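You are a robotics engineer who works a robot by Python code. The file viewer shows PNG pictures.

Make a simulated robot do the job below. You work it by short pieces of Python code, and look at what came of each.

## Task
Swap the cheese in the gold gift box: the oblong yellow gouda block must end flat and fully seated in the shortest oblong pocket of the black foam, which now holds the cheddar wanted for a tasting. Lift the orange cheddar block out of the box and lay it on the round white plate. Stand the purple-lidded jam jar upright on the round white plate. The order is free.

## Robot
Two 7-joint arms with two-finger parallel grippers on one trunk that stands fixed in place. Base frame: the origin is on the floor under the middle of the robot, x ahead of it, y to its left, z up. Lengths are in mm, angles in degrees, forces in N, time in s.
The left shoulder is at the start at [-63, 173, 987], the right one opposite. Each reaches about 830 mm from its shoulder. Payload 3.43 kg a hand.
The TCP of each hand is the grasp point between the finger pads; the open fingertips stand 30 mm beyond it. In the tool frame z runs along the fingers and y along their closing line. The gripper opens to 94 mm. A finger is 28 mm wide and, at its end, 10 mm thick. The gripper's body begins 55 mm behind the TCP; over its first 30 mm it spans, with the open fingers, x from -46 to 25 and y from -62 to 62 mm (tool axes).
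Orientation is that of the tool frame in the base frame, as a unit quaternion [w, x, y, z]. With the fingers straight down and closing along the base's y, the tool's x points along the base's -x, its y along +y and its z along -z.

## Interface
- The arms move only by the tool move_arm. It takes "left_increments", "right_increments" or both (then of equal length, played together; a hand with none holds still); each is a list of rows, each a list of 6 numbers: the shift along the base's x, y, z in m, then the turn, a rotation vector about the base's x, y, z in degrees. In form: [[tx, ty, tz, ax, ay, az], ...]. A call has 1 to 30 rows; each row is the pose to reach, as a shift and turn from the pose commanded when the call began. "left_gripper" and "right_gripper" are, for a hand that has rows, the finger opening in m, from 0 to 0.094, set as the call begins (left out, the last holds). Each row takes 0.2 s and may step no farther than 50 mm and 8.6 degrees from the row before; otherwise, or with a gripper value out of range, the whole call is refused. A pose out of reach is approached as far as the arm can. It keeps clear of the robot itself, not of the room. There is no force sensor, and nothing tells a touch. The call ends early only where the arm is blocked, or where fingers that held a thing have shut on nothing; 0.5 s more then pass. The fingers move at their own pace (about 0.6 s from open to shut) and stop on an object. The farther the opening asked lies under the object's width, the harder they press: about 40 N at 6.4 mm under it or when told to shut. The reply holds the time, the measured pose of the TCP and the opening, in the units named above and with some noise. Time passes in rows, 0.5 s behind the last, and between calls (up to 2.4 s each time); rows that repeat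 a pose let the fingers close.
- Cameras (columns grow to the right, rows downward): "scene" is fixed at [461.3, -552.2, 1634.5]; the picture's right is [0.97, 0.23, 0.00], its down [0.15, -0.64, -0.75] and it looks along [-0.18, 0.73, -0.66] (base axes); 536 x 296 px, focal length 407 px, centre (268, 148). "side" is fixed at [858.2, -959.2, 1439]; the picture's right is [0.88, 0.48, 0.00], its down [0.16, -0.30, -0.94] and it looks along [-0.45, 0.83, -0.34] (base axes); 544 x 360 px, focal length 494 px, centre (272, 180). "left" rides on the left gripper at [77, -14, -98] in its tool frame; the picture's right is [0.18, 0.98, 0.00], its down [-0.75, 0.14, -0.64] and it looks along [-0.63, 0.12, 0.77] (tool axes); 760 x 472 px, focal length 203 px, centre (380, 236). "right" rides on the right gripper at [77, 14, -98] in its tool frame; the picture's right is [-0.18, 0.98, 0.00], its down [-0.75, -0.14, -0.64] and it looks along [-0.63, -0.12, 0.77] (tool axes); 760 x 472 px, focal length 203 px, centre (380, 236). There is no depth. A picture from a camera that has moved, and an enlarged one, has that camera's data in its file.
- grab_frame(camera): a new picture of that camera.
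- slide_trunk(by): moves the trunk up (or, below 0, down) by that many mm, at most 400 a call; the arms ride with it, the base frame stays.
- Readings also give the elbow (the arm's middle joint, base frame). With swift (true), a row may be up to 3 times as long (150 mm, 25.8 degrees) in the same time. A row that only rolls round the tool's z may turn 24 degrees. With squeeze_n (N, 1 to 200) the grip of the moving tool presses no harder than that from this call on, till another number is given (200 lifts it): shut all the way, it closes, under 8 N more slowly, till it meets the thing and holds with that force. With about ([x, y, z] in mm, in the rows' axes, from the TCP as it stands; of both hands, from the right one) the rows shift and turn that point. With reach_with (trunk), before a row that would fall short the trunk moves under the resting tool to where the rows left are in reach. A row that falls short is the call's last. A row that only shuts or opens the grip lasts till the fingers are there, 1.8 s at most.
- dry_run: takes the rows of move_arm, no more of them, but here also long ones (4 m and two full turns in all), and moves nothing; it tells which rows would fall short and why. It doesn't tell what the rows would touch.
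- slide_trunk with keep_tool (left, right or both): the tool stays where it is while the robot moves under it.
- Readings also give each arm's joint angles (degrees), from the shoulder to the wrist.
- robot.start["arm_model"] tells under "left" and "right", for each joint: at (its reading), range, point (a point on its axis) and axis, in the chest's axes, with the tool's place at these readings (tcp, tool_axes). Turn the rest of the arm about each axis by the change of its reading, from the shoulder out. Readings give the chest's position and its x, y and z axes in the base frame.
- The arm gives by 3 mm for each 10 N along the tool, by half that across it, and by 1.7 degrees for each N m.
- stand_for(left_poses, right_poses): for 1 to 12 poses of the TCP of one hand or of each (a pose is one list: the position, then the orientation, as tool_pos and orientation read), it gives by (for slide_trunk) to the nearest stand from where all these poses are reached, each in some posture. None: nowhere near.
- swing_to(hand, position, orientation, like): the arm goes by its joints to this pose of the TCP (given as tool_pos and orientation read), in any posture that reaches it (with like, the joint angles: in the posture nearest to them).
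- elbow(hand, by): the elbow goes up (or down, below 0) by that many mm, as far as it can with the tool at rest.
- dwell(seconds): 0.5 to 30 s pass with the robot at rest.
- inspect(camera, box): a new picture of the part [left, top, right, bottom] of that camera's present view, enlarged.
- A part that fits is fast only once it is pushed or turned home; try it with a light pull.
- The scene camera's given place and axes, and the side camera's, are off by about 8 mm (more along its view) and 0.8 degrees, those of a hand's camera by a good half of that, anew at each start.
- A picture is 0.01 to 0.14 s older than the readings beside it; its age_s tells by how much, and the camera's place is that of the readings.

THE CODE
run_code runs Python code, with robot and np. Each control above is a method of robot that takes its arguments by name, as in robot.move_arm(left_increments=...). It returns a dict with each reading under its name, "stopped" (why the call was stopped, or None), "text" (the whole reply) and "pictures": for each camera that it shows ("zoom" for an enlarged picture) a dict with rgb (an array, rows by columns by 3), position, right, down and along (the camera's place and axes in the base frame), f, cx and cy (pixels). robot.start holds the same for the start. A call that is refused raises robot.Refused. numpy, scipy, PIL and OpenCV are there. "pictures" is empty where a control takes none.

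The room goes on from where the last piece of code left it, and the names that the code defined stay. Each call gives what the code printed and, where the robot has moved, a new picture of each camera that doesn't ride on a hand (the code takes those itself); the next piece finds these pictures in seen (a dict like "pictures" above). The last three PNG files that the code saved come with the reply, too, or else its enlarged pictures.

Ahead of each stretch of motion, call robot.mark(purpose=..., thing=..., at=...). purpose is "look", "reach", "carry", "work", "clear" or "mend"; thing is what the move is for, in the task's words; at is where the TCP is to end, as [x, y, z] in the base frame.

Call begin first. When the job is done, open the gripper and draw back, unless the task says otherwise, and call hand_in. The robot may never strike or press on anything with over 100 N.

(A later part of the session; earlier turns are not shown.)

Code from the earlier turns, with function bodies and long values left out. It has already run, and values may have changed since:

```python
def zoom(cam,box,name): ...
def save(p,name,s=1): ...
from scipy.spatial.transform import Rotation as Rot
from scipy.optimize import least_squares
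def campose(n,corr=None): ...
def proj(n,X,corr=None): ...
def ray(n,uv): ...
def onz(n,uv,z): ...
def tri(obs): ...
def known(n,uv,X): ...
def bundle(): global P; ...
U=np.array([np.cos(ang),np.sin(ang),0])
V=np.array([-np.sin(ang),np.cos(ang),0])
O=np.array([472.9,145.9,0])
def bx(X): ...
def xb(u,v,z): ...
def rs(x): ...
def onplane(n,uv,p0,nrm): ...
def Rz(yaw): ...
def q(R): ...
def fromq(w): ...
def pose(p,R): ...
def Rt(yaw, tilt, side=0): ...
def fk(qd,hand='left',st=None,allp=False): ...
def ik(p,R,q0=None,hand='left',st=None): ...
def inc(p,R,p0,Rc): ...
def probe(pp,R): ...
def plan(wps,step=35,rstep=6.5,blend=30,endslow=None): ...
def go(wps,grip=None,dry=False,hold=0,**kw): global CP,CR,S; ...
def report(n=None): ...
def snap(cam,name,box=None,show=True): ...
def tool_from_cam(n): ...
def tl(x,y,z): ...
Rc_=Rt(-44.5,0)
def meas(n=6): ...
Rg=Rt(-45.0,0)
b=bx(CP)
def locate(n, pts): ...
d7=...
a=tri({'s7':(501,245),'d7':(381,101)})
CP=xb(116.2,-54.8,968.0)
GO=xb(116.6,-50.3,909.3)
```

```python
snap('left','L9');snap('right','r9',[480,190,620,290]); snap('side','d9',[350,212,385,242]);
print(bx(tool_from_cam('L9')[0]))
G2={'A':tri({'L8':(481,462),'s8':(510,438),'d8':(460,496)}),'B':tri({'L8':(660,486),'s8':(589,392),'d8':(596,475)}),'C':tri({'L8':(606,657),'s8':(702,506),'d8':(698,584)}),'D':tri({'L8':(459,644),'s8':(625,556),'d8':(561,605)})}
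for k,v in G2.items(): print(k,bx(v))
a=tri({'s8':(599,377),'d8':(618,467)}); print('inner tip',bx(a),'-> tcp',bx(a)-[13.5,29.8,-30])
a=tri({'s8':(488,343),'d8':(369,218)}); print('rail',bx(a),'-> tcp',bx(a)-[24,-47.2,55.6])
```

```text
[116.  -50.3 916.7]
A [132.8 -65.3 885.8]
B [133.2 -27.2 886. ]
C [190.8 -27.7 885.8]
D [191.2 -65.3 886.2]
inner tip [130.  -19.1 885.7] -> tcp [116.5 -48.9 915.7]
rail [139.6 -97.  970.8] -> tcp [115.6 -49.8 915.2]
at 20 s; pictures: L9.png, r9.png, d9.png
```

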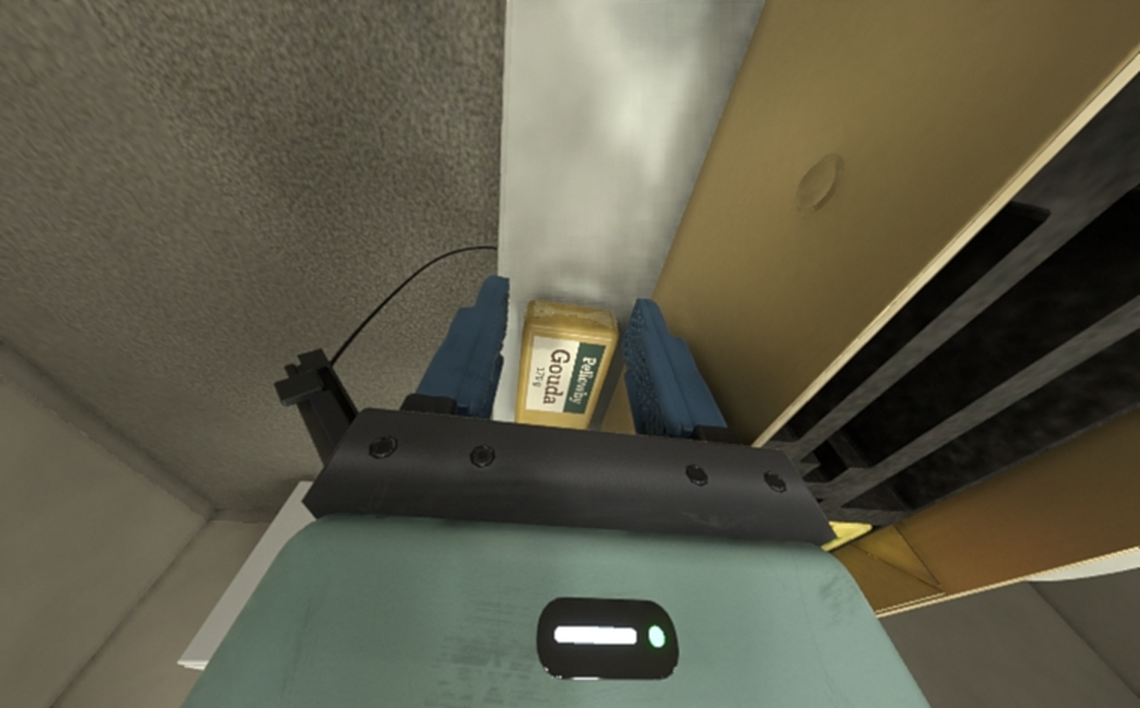

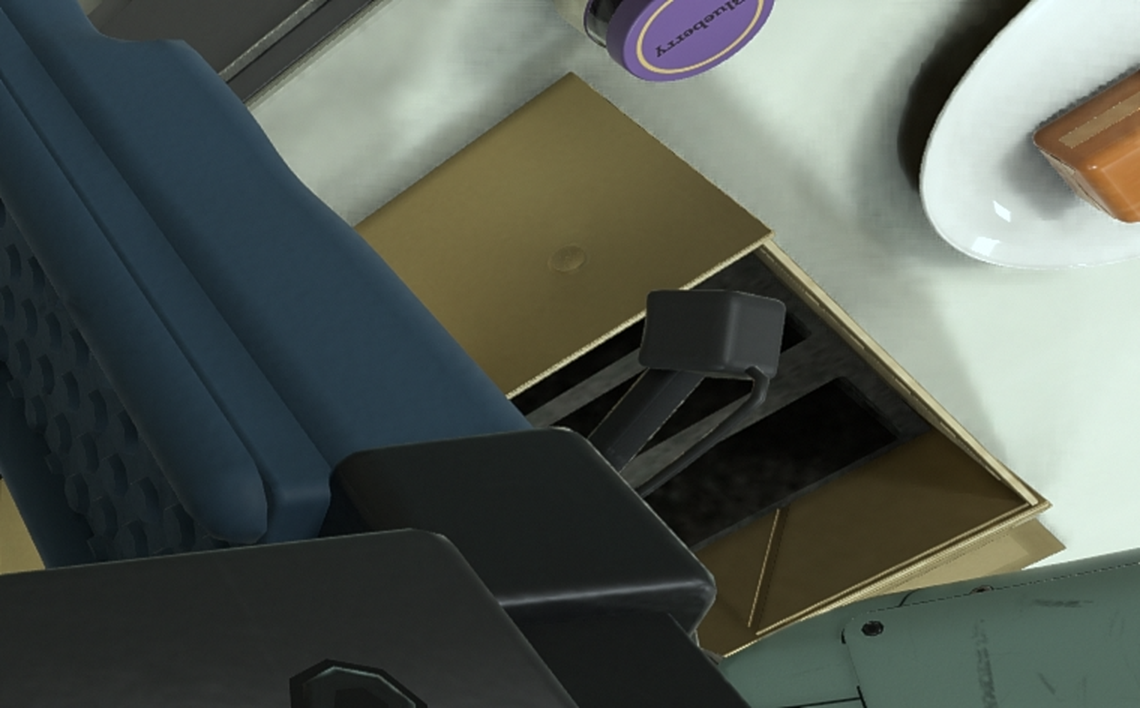

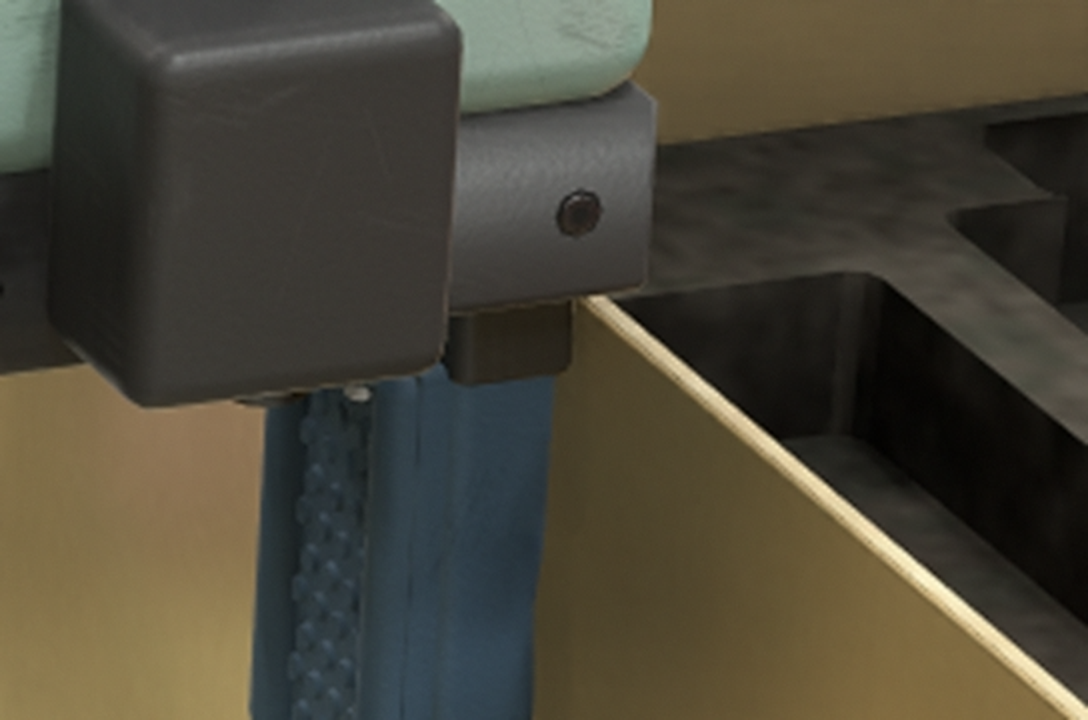

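```python
Rg=Rt(-44.6,0,-2); print(bx(O+Rg.apply([0,0,30])))
GO=xb(181.6,-48.2,909.0)
robot.mark(purpose='mend',thing='yellow gouda block',at=GO.tolist())
go([(xb(116.6,-51,927),Rt(-45,0,-1),12),(xb(130,-51,931),Rg,20),(xb(181.6,-49.2,928),Rg,22)])
meas(1)
snap('left','L10',[270,100,490,290]);snap('scene','s10',[345,195,425,290]); snap('side','d10',[325,220,405,298]);
```

```text
[  0.   1. -30.]
rows 7 stopped None t 21.7 pos [570.5 -16.3 928.8] box [183.2 -47.6 928.8] err [2.3 0.  0.8] rot err [ 0.2 -0.1  0. ] gap 57.5 q [-18.6, 74.1, 10.8, 26.2, -32.5, 84.3, -19.2] chest [-48.5, -0.3, 1062.7]
mean [180.3 -49.1 928.9] sd [0. 0. 0.] err [-0.8  1.   0.9]
at 22 s; pictures: scene, side, L10.png, s10.png, d10.png
```

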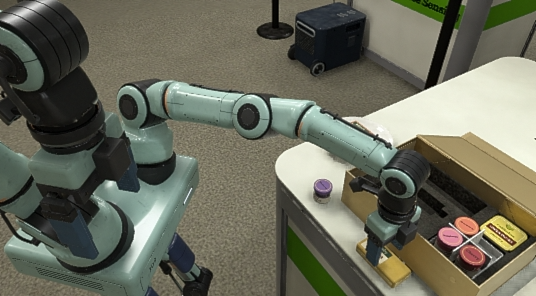

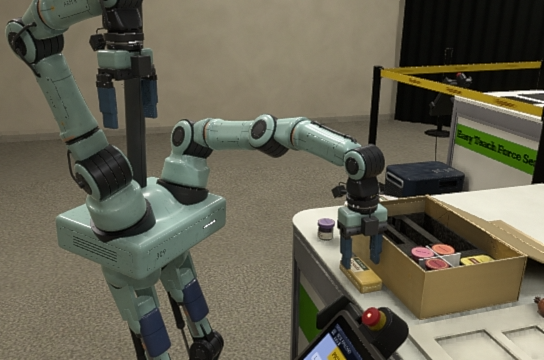

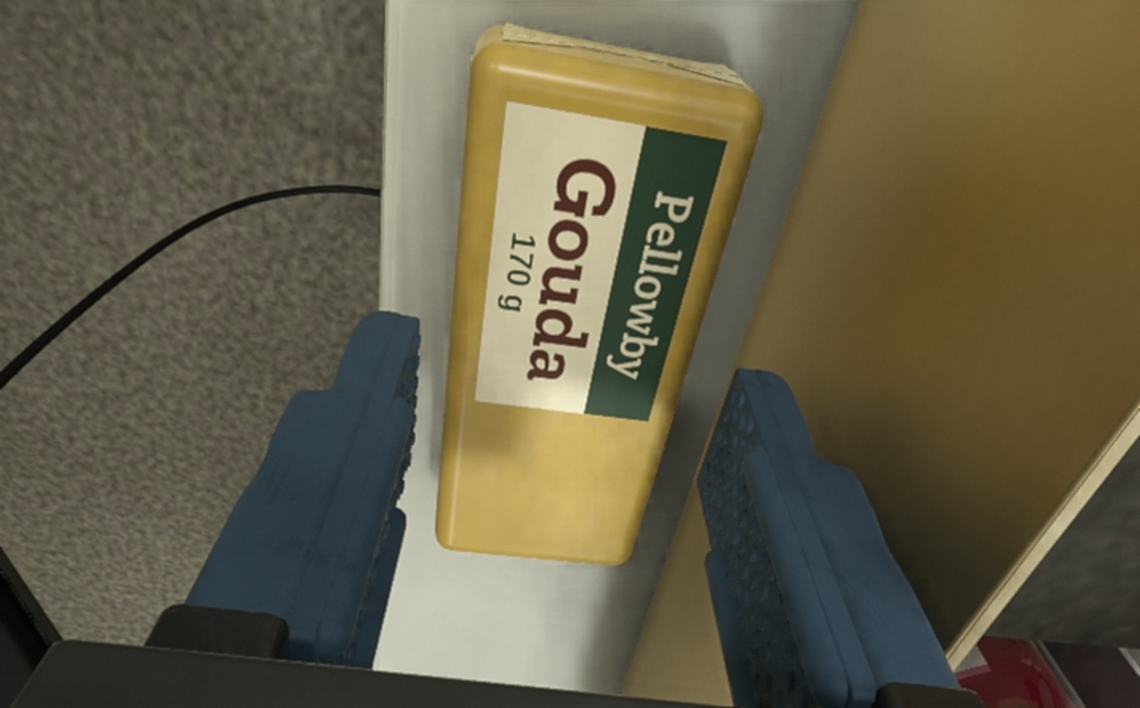

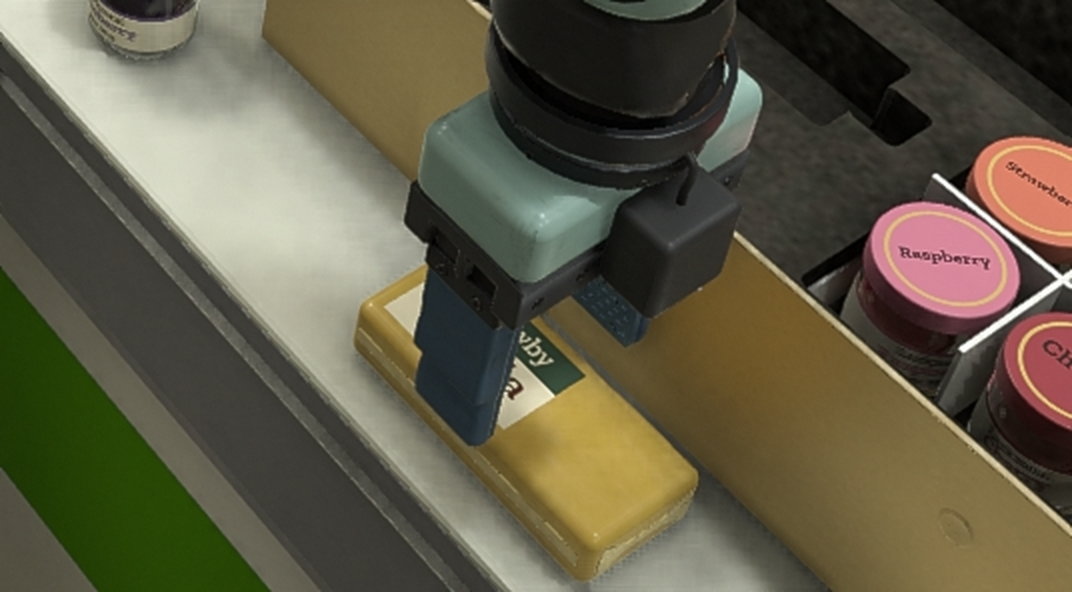

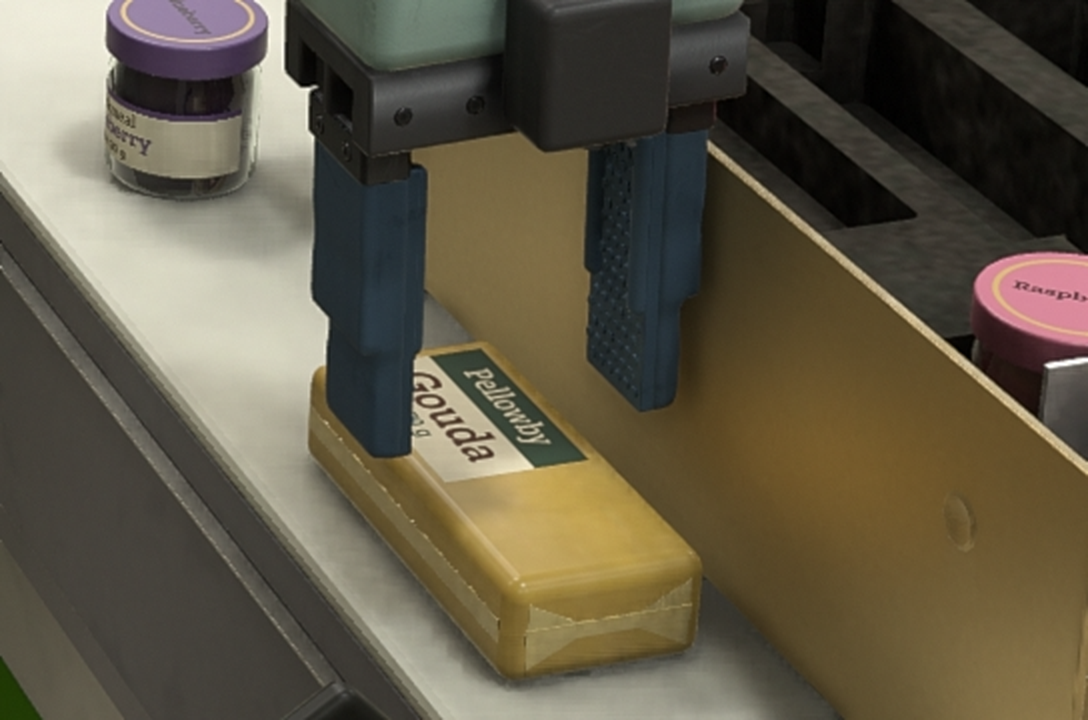

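```python
print('C',bx(tri({'s10':(585,376),'d10':(588,458)})))
t10,d10=locate('L10',[(G2['A'],(508,101)),(G2['B'],(728,141)),(G2['C'],(648,422)),(G2['D'],(475,400))])
a=tri({'s10':(627,347),'d10':(641,412)}); print('inner tip',bx(a),'-> tcp',bx(a-Rg.apply([-13.5,29.8,30])))
a=tri({'s10':(512,331),'d10':(368,155)}); print('rail',bx(a),'-> tcp',bx(a-Rg.apply([-24,-47.2,-55.6])))
for uv in [(1139,402),(945,655)]: print('rim',bx(onz('L10',uv,964-d10[2])+d10))
for uv in [(858,0),(740,360),(625,680)]: print('wall foot',bx(onz('L10',uv,860-d10[2])+d10))
for uv in [(470,80),(436,535),(762,115),(632,555),(450,549),(615,565)]: print('gouda',bx(onz('L10',uv,883.5-d10[2])+d10))
```

```text
C [190.8 -27.9 886.4]
L10 tcp [181.5 -48.4 929.4] res [-0.  -1.1  0.5  1.2 -0.8 -1.7  0.2  1.6]
inner tip [195.4 -17.1 899.8] -> tcp [181.8 -47.9 928.7]
rail [204.9 -97.6 982.5] -> tcp [181.1 -48.4 928.6]
rim [133.1  -1.7 964. ]
rim [171.8  -2.1 964. ]
wall foot [111.3  -3.5 860. ]
wall foot [186.3  -2.  860. ]
wall foot [314.3  -2.9 860. ]
gouda [131.4 -71.8 883.5]
gouda [233.  -71.5 883.5]
gouda [128.6 -22.1 883.5]
gouda [233.2 -21.3 883.5]
gouda [237.3 -67.7 883.5]
gouda [237.3 -24.9 883.5]
at 22 s; pictures: none, as the robot has not moved
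```

```python
CP=xb(181.5,-48.2,928.9)
GO=xb(181.8,-48.2,909.0); Rg=Rt(-44.4,0,-2)
robot.mark(purpose='reach',thing='yellow gouda block',at=GO.tolist())
go([(GO,Rg,8)])
meas(1)
snap('left','L11',[270,100,490,290]); snap('side','d11',[325,220,405,298]);
```

```text
rows 5 stopped None t 23.0 pos [569.7 -16.3 909.8] box [182.6 -48.2 909.8] err [ 0.6 -0.6  0.8] rot err [-0.  -0.   0.2] gap 57.5 q [-17.8, 74.3, 10.5, 29.4, -32.5, 81.0, -17.7] chest [-48.4, -0.3, 1062.7]
mean [182.1 -48.3 910.1] sd [0. 0. 0.] err [ 0.1 -0.3  1.1]
at 23 s; pictures: scene, side, L11.png, d11.png
```

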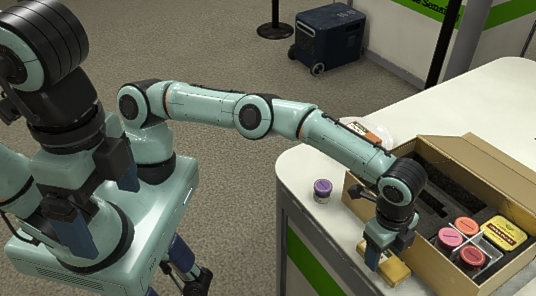

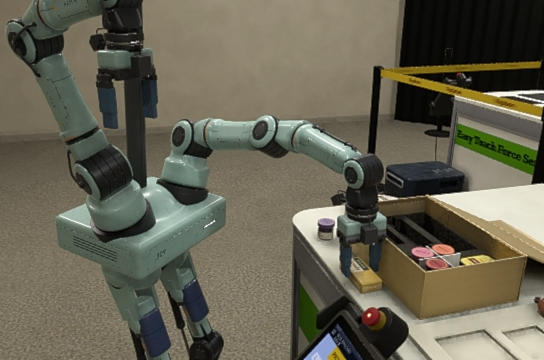

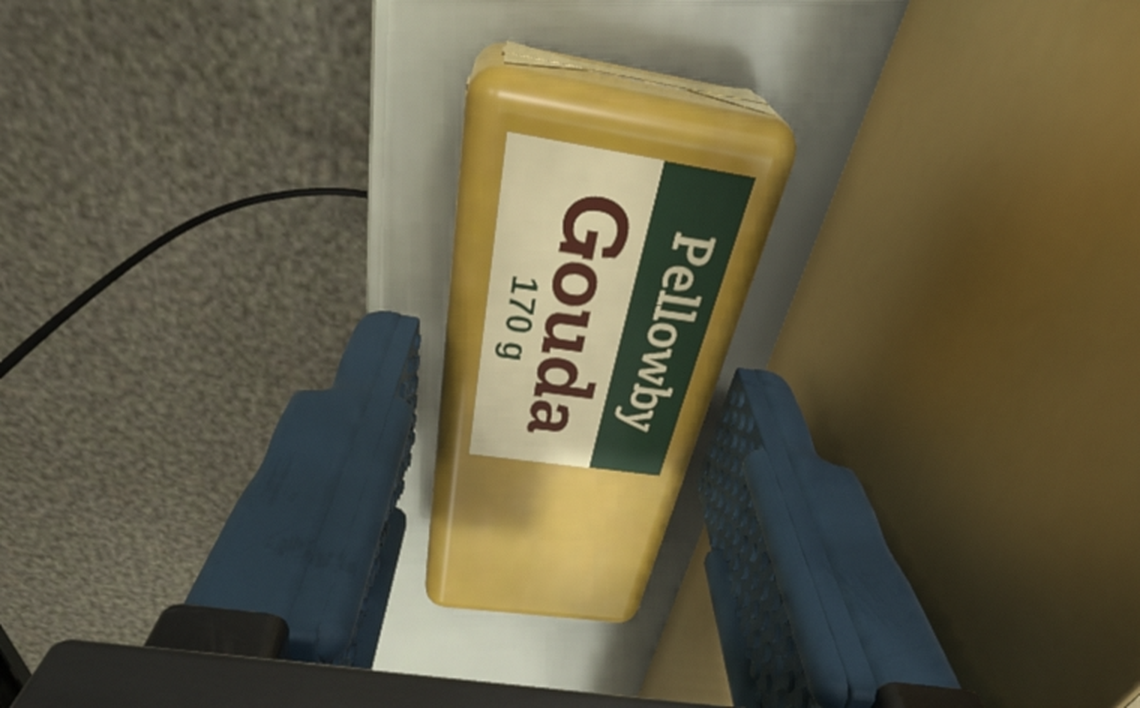

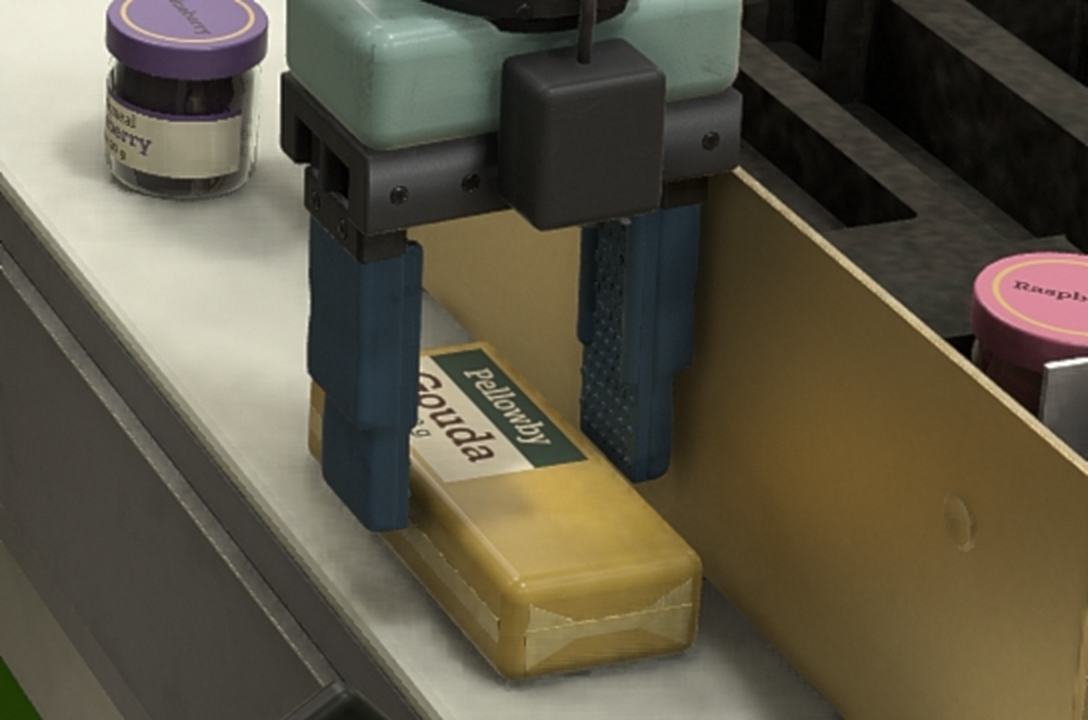

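```python
t11,d11=locate('L11',[(G2['A'],(508,131)),(G2['B'],(756,179)),(G2['C'],(659,477)),(G2['D'],(469,454))])
dz=float(np.clip(908.5-t11[2],-2,0))
S=robot.move_arm(left_increments=[[0,0,dz/1000,0,0,0]]); CP=xb(182,-48.2,908.5); report()
S=robot.move_arm(left_increments=[[0,0,0,0,0,0]],left_gripper=0,squeeze_n=22); report()
snap('left','L12',[270,100,490,290]);
if 48<S['left_finger_gap']<52:
    robot.mark(purpose='carry',thing='yellow gouda block',at=xb(98.4,50.3,950.2).tolist())
    go([(xb(180,-51,930),Rg,12)])
    snap('left','L13',[270,100,490,290]); snap('side','d13',[325,220,405,298]);
```

```text
L11 tcp [181.4 -48.4 909.8] res [ 0.2 -0.4  0.7  0.6 -1.1 -1.6 -0.1  1.3]
rows None stopped None t 23.6 pos [570.3 -16.6 908.7] box [183.3 -48.  908.7] err [ 1.1 -0.7  0.2] rot err [-0.  -0.   0.2] gap 57.5 q [-17.8, 74.3, 10.5, 29.5, -32.5, 80.9, -17.7] chest [-48.4, -0.3, 1062.7]
rows None stopped None t 24.3 pos [570.4 -16.4 908.4] box [183.2 -47.7 908.4] err [ 1.2 -0.5 -0.1] rot err [ 0.1 -0.2  0.1] gap 50.6 q [-17.8, 74.3, 10.4, 29.6, -32.6, 80.8, -17.7] chest [-48.4, -0.3, 1062.7]
rows 4 stopped None t 25.6 pos [565.9 -17.9 931. ] box [181.1 -52.  931. ] err [ 0.1 -1.4  1. ] rot err [ 0.1 -0.2  0.1] gap 50.6 q [-18.7, 72.0, 10.4, 30.6, -32.2, 82.4, -17.3] chest [-48.4, -0.3, 1062.7]
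at 26 s; pictures: scene, side, L12.png, L13.png, d13.png
```

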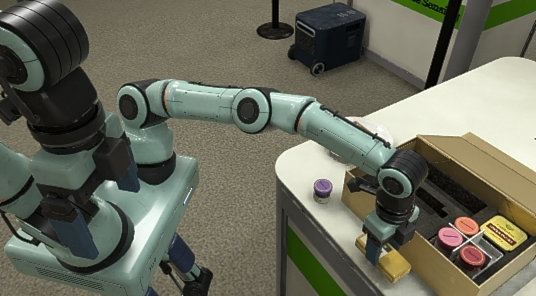

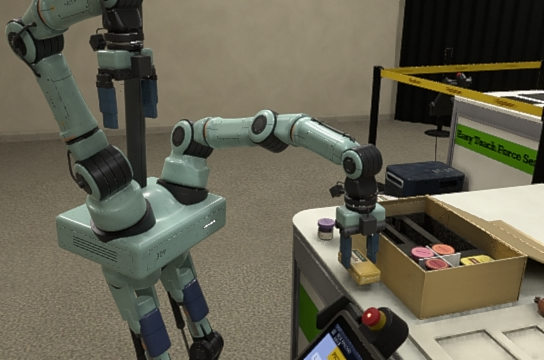

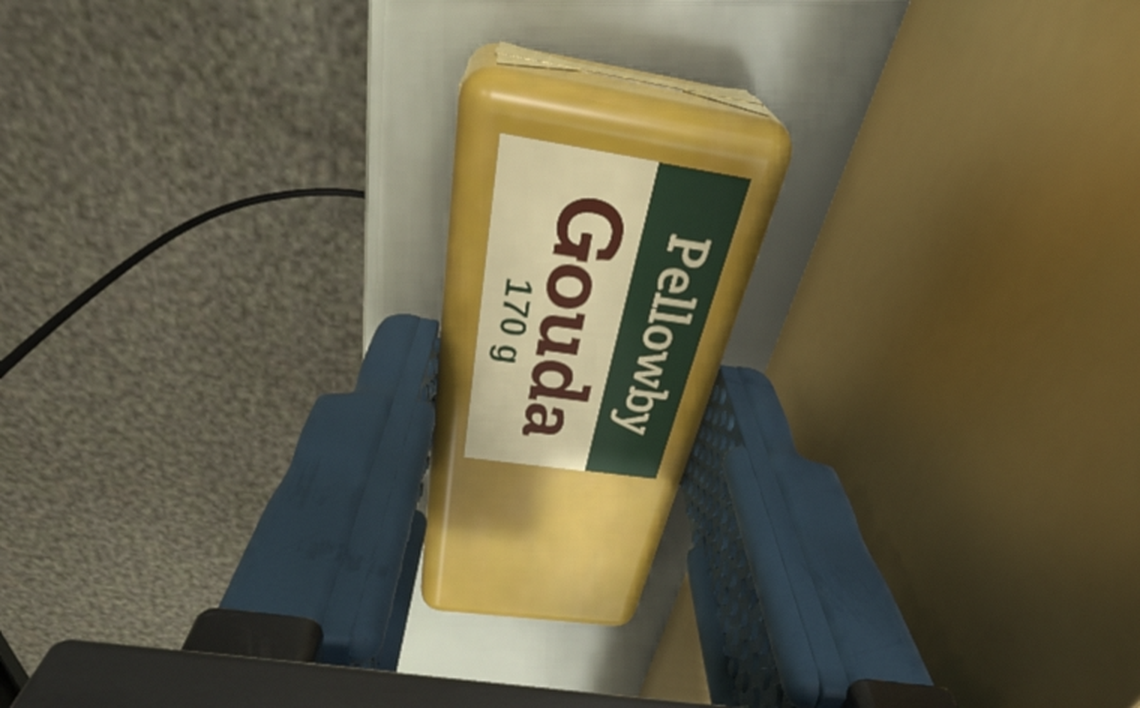

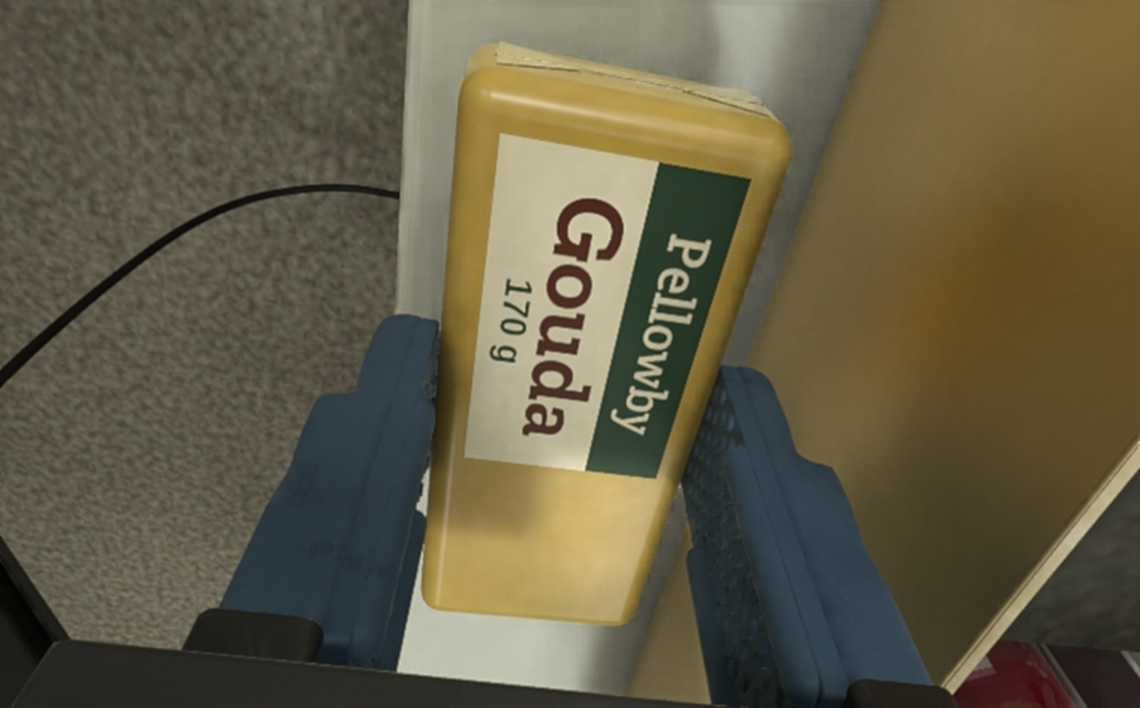

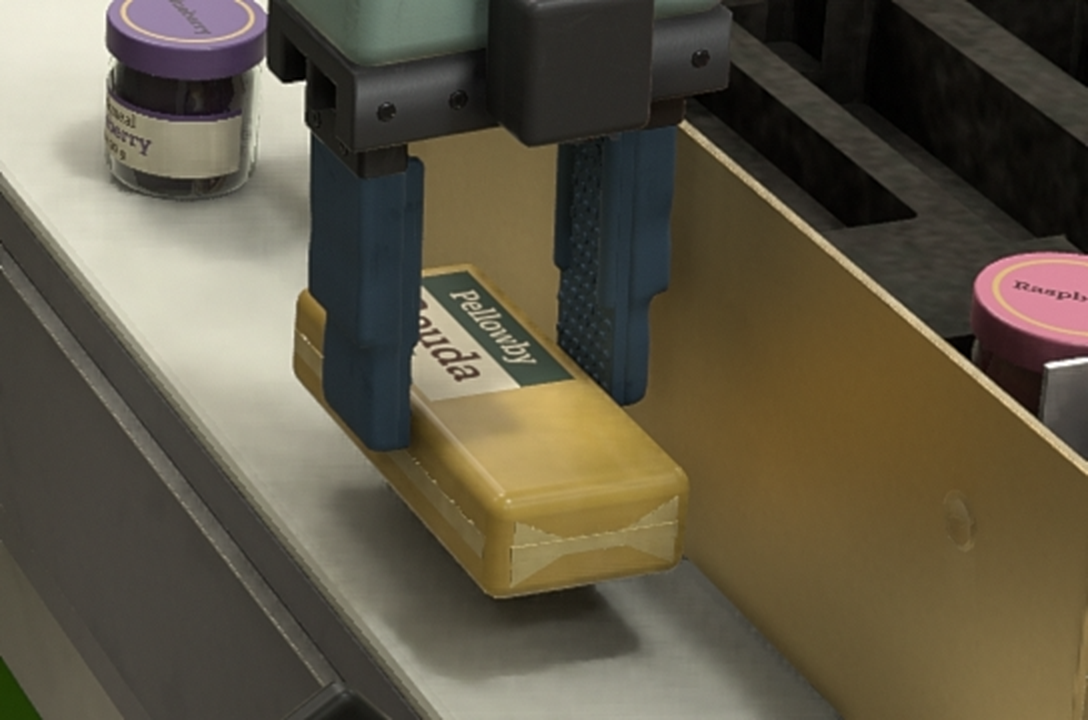

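```python
LAB=np.array([[-48.85,-18.85,0],[-48.85,18.85,0],[8.9,18.85,0],[8.9,-18.85,0]])
def blockpose(n,uvs,extra=()):
    B=np.array([U,V,[0,0,1]]).T
    def pts(x): return xb(*x[:3])+Rot.from_rotvec(np.radians(x[3:])).apply(LAB)@B.T
    t=bx(tool_from_cam(n)[0])
    r=least_squares(lambda x:(proj(n,pts(x))-np.array(uvs)).ravel(),np.r_[t-[0,0,22],0,0,0])
    print(n,'block top centre',r.x[:3],'rel tcp',r.x[:3]-t,'rot uvz',r.x[3:],'res',np.abs(r.fun).max().round(1)); return r.x
blockpose('L3',[(498,139),(747,187),(655,485),(463,459)])
blockpose('L11',[(508,131),(756,179),(659,477),(469,454)])
blockpose('L13',[(500,134),(751,179),(657,479),(465,457)])
Rp=Rt(-44.5,0,-1.5)
go([(xb(135,-57,1010),Rg,32),(xb(110,-45,1037),Rg,28),(xb(82,42,1037),Rp,30),(xb(88,50.3,1012),Rp,22),(xb(99,50.3,978),Rp,18)])
meas(1)
snap('left','L14',[270,85,490,275]); snap('side','d14',[350,200,440,260]); snap('scene','s14',[345,155,455,225]);
```

```text
L3 block top centre [ 97.6  51.3 927.4] rel tcp [  1.4   0.1 -22.3] rot uvz [ 0.1 -0.   0.2] res 1.0
L11 block top centre [182.4 -46.5 887. ] rel tcp [  0.3   1.8 -23. ] rot uvz [ 0.2  0.1 -0.1] res 0.7
L13 block top centre [178.9 -50.9 908.5] rel tcp [  0.3   1.2 -22.1] rot uvz [0.2 0.4 0.3] res 0.4
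rows 13 stopped None t 28.7 pos [578.4 112.7 979.2] box [ 98.6  50.1 979.2] err [-0.4  0.1  1.2] rot err [ 0.1 -0.   0.3] gap 50.6 q [-7.5, 60.2, 12.3, 37.1, -32.7, 84.3, -27.8] chest [-48.9, -0.3, 1062.2]
mean [ 97.9  49.2 979.3] sd [0. 0. 0.] err [-1.6 -0.   1.3]
at 29 s; pictures: scene, side, L14.png, d14.png, s14.png
```

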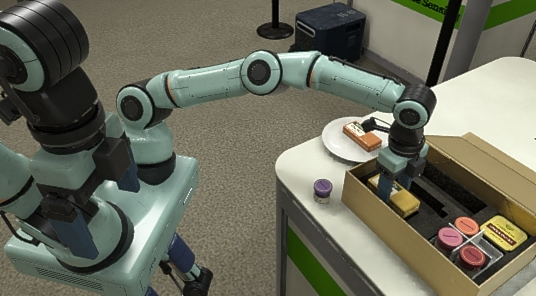

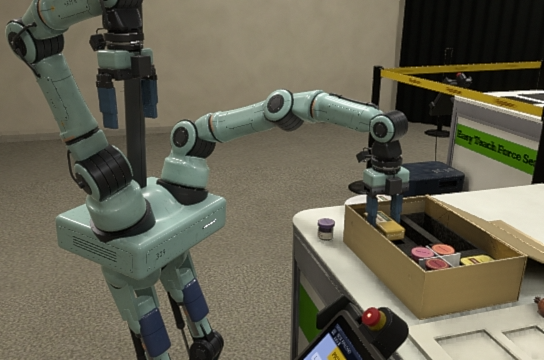

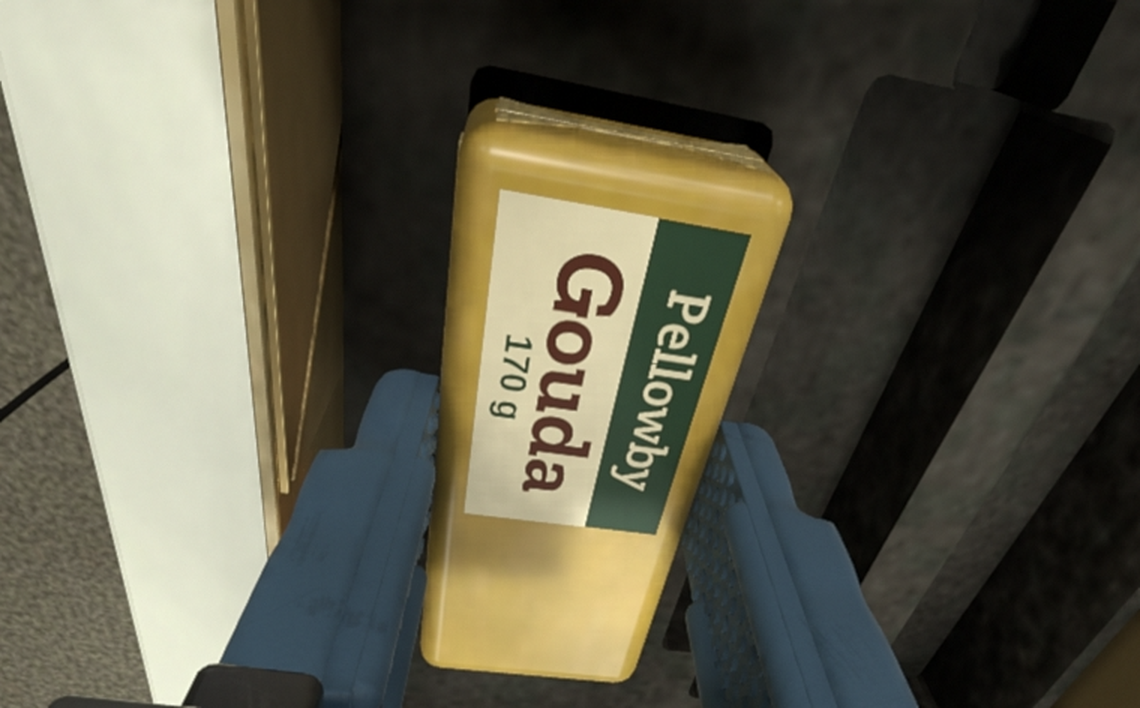

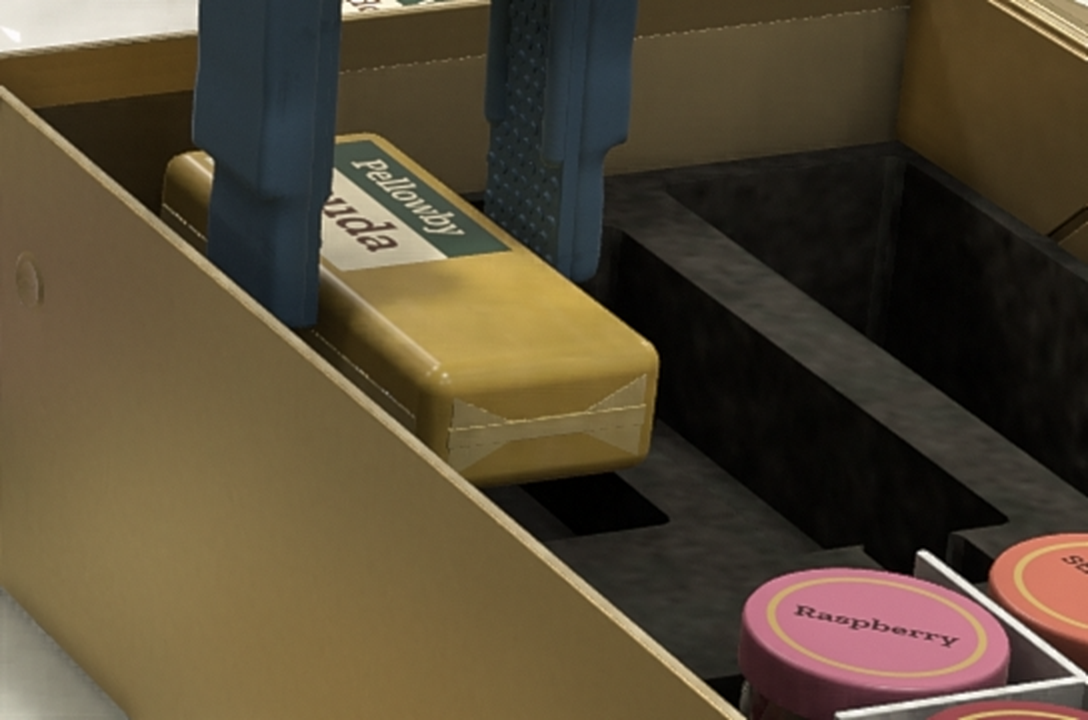

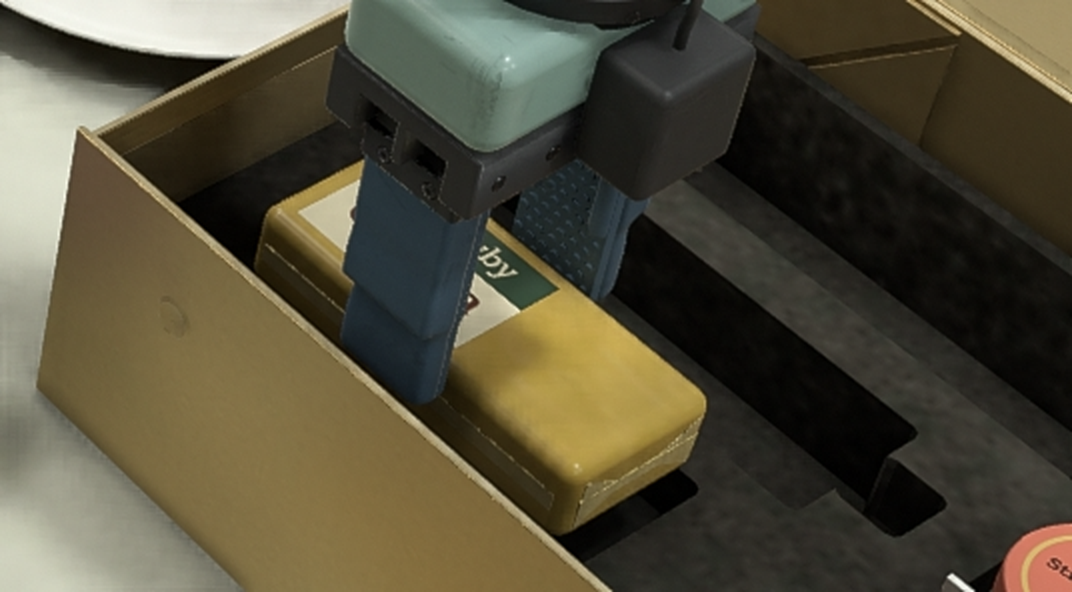

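```python
x14=blockpose('L14',[(500,190),(751,235),(657,535),(465,513)])
print('C',bx(tri({'s14':(559,288),'d14':(512,250)})),'was',bx(P['cC']))
print('F',bx(tri({'s14':(521,311),'d14':(449,259)})),'was',bx(P['cF']))
for uv in [(472,82),(773,140),(620,92)]: print('pocket',bx(onz('L14',uv,919.3)))
```

```text
L14 block top centre [ 98.2  50.1 957.2] rel tcp [  0.3   1.  -22.1] rot uvz [-0.3  0.5  0.3] res 0.4
C [106.2  69.9 955.7] was [107.   69.9 927.8]
F [106.6  55.7 955.7] was [107.3  55.7 927.7]
pocket [ 42.4  23.8 919.3]
pocket [ 41.9  79.2 919.3]
pocket [ 39.4  49.7 919.3]
at 29 s; pictures: none, as the robot has not moved
```

```python
CP=xb(97.7,49.5,978.5)
Rq=Rot.from_rotvec(np.radians(0.1*U-0.35*V+np.array([0,0,-0.2])))*Rp
PK=xb(98.1,50.1,948.0)
robot.mark(purpose='carry',thing='yellow gouda block',at=PK.tolist())
go([(xb(98.1,50.1,972),Rq,6),(PK,Rq,6)])
meas(1)
snap('left','L15',[270,100,490,290]); snap('side','d15',[350,200,440,260]); snap('scene','s15',[345,155,455,225]);
```

```text
rows 7 stopped None t 30.4 pos [580.3 111.5 950.4] box [100.8  50.6 950.4] err [ 2.3 -1.6  2.4] rot err [-0.3  0.  -0.1] gap 50.6 q [-6.2, 61.1, 12.3, 40.2, -32.6, 80.2, -27.6] chest [-49.4, 0.1, 1063.3]
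mean [ 98.3  48.7 951.7] sd [0. 0. 0.] err [-0.9 -1.1  3.7]
at 30 s; pictures: scene, side, L15.png, d15.png, s15.png
```

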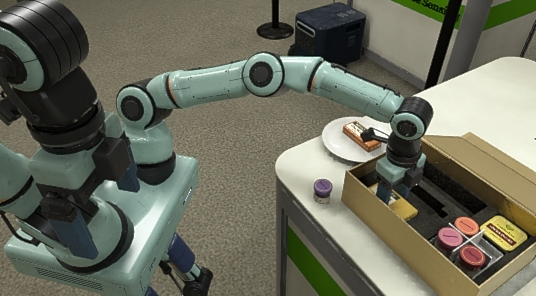

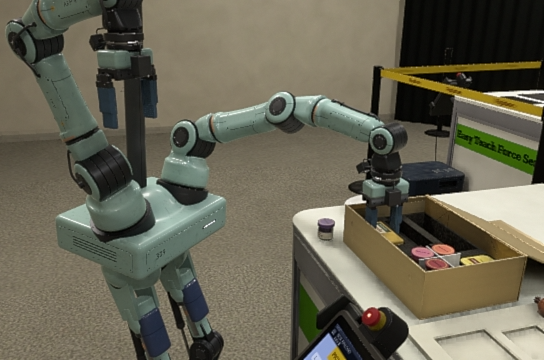

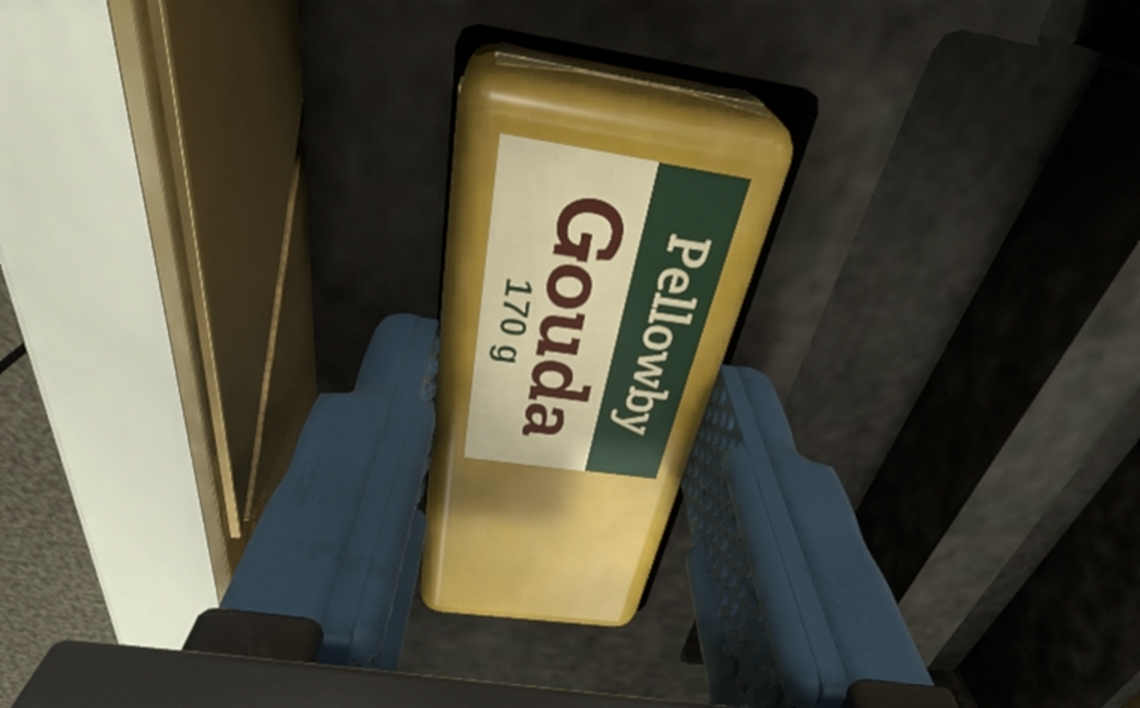

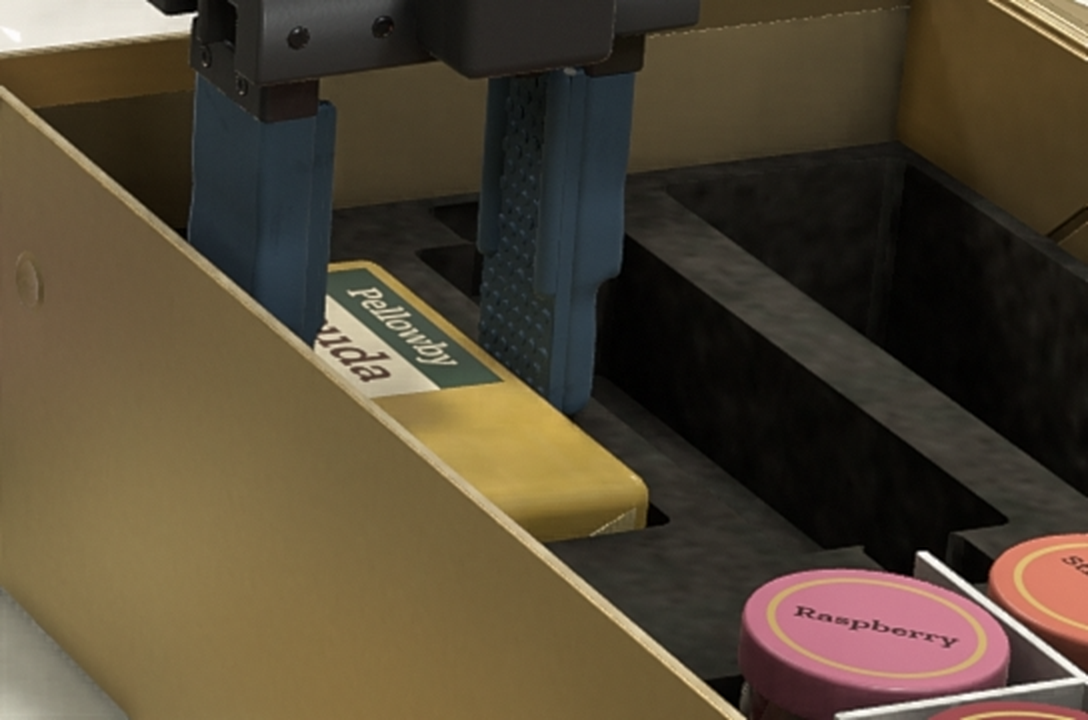

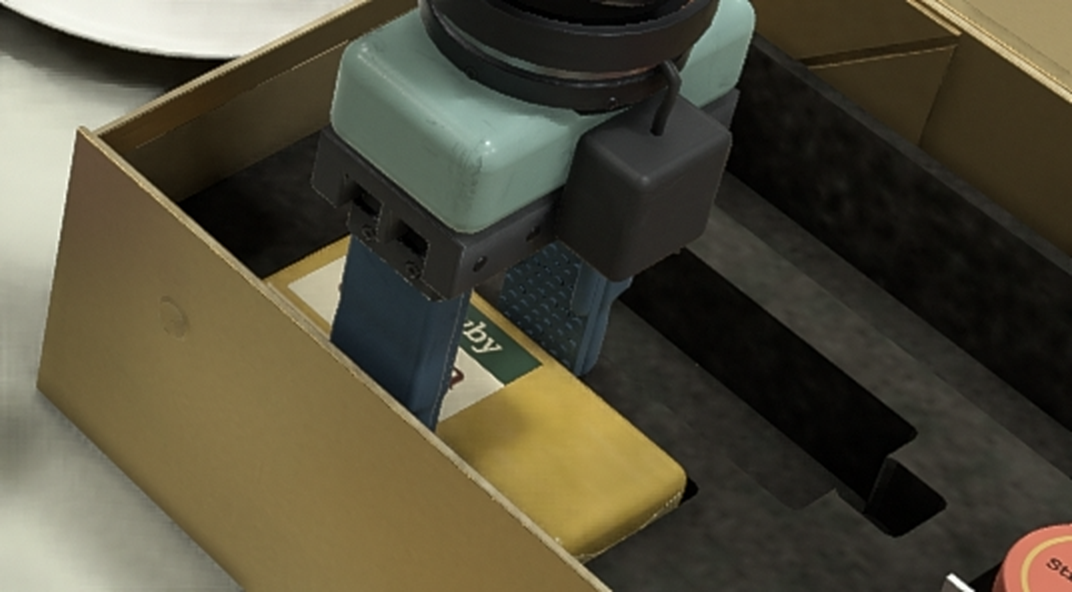

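```python
print('C',bx(tri({'s15':(543,364),'d15':(504,380)})),'was',bx(P['cC']))
robot.mark(purpose='clear',thing='yellow gouda block',at=xb(88,52,1008).tolist())
S=robot.move_arm(left_increments=[[0,0,0.002,0,0,0]],left_gripper=0.057); CP=CP+[0,0,2]; report()
assert S['left_finger_gap']>54
Rj=Rt(-44.5,0)
go([(xb(98,51,968),Rc_,18),(xb(88,52,1008),Rc_,30)])
JG=np.array([P['jar'][0],P['jar'][1],923.0])
robot.mark(purpose='reach',thing='purple-lidded jam jar',at=JG.tolist())
bj=bx(JG)
go([(xb(50,28,1018),Rj,35),(xb(bj[0]+3,bj[1]+4,1012),Rj,35),(xb(bj[0]-1,bj[1],985),Rj,28),(xb(bj[0],bj[1],955),Rj,22)],grip=72)
meas(1)
snap('left','L16',[270,100,490,290]); snap('side','d16',[300,190,440,275]); snap('scene','s16',[290,150,430,235]);
```

```text
C [108.4  69.5 928.5] was [107.   69.9 927.8]
rows None stopped None t 31.2 pos [579.4 110.8 950.8] box [100.6  49.4 950.8] err [ 1.4 -2.3  0.8] rot err [-0.2 -0.  -0.1] gap 56.9 q [-6.1, 60.7, 12.2, 41.1, -32.6, 79.6, -27.3] chest [-49.6, 0.1, 1063.2]
rows 4 stopped None t 32.5 pos [ 574.1  120.  1009.1] box [  90.4   52.3 1009.1] err [ 1.9 -1.5  1.1] rot err [-0.1 -0.1  0.2] gap 56.8 q [-7.8, 59.7, 12.6, 31.8, -31.0, 90.2, -30.5] chest [-49.3, 0.1, 1063.2]
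rows 9 stopped None t 34.8 pos [424.2 141.5 956.2] box [-31.7 -37.2 956.2] err [ 1.8 -0.   1.2] rot err [-0.3 -0.   0.2] gap 71.7 q [-1.1, 29.1, 11.3, 99.2, -31.4, 56.3, -15.3] chest [-49.3, 0.1, 1063.2]
mean [-33.9 -37.6 955.5] sd [0. 0. 0.] err [0.  1.3 0.5]
at 35 s; pictures: scene, side, L16.png, d16.png, s16.png
```

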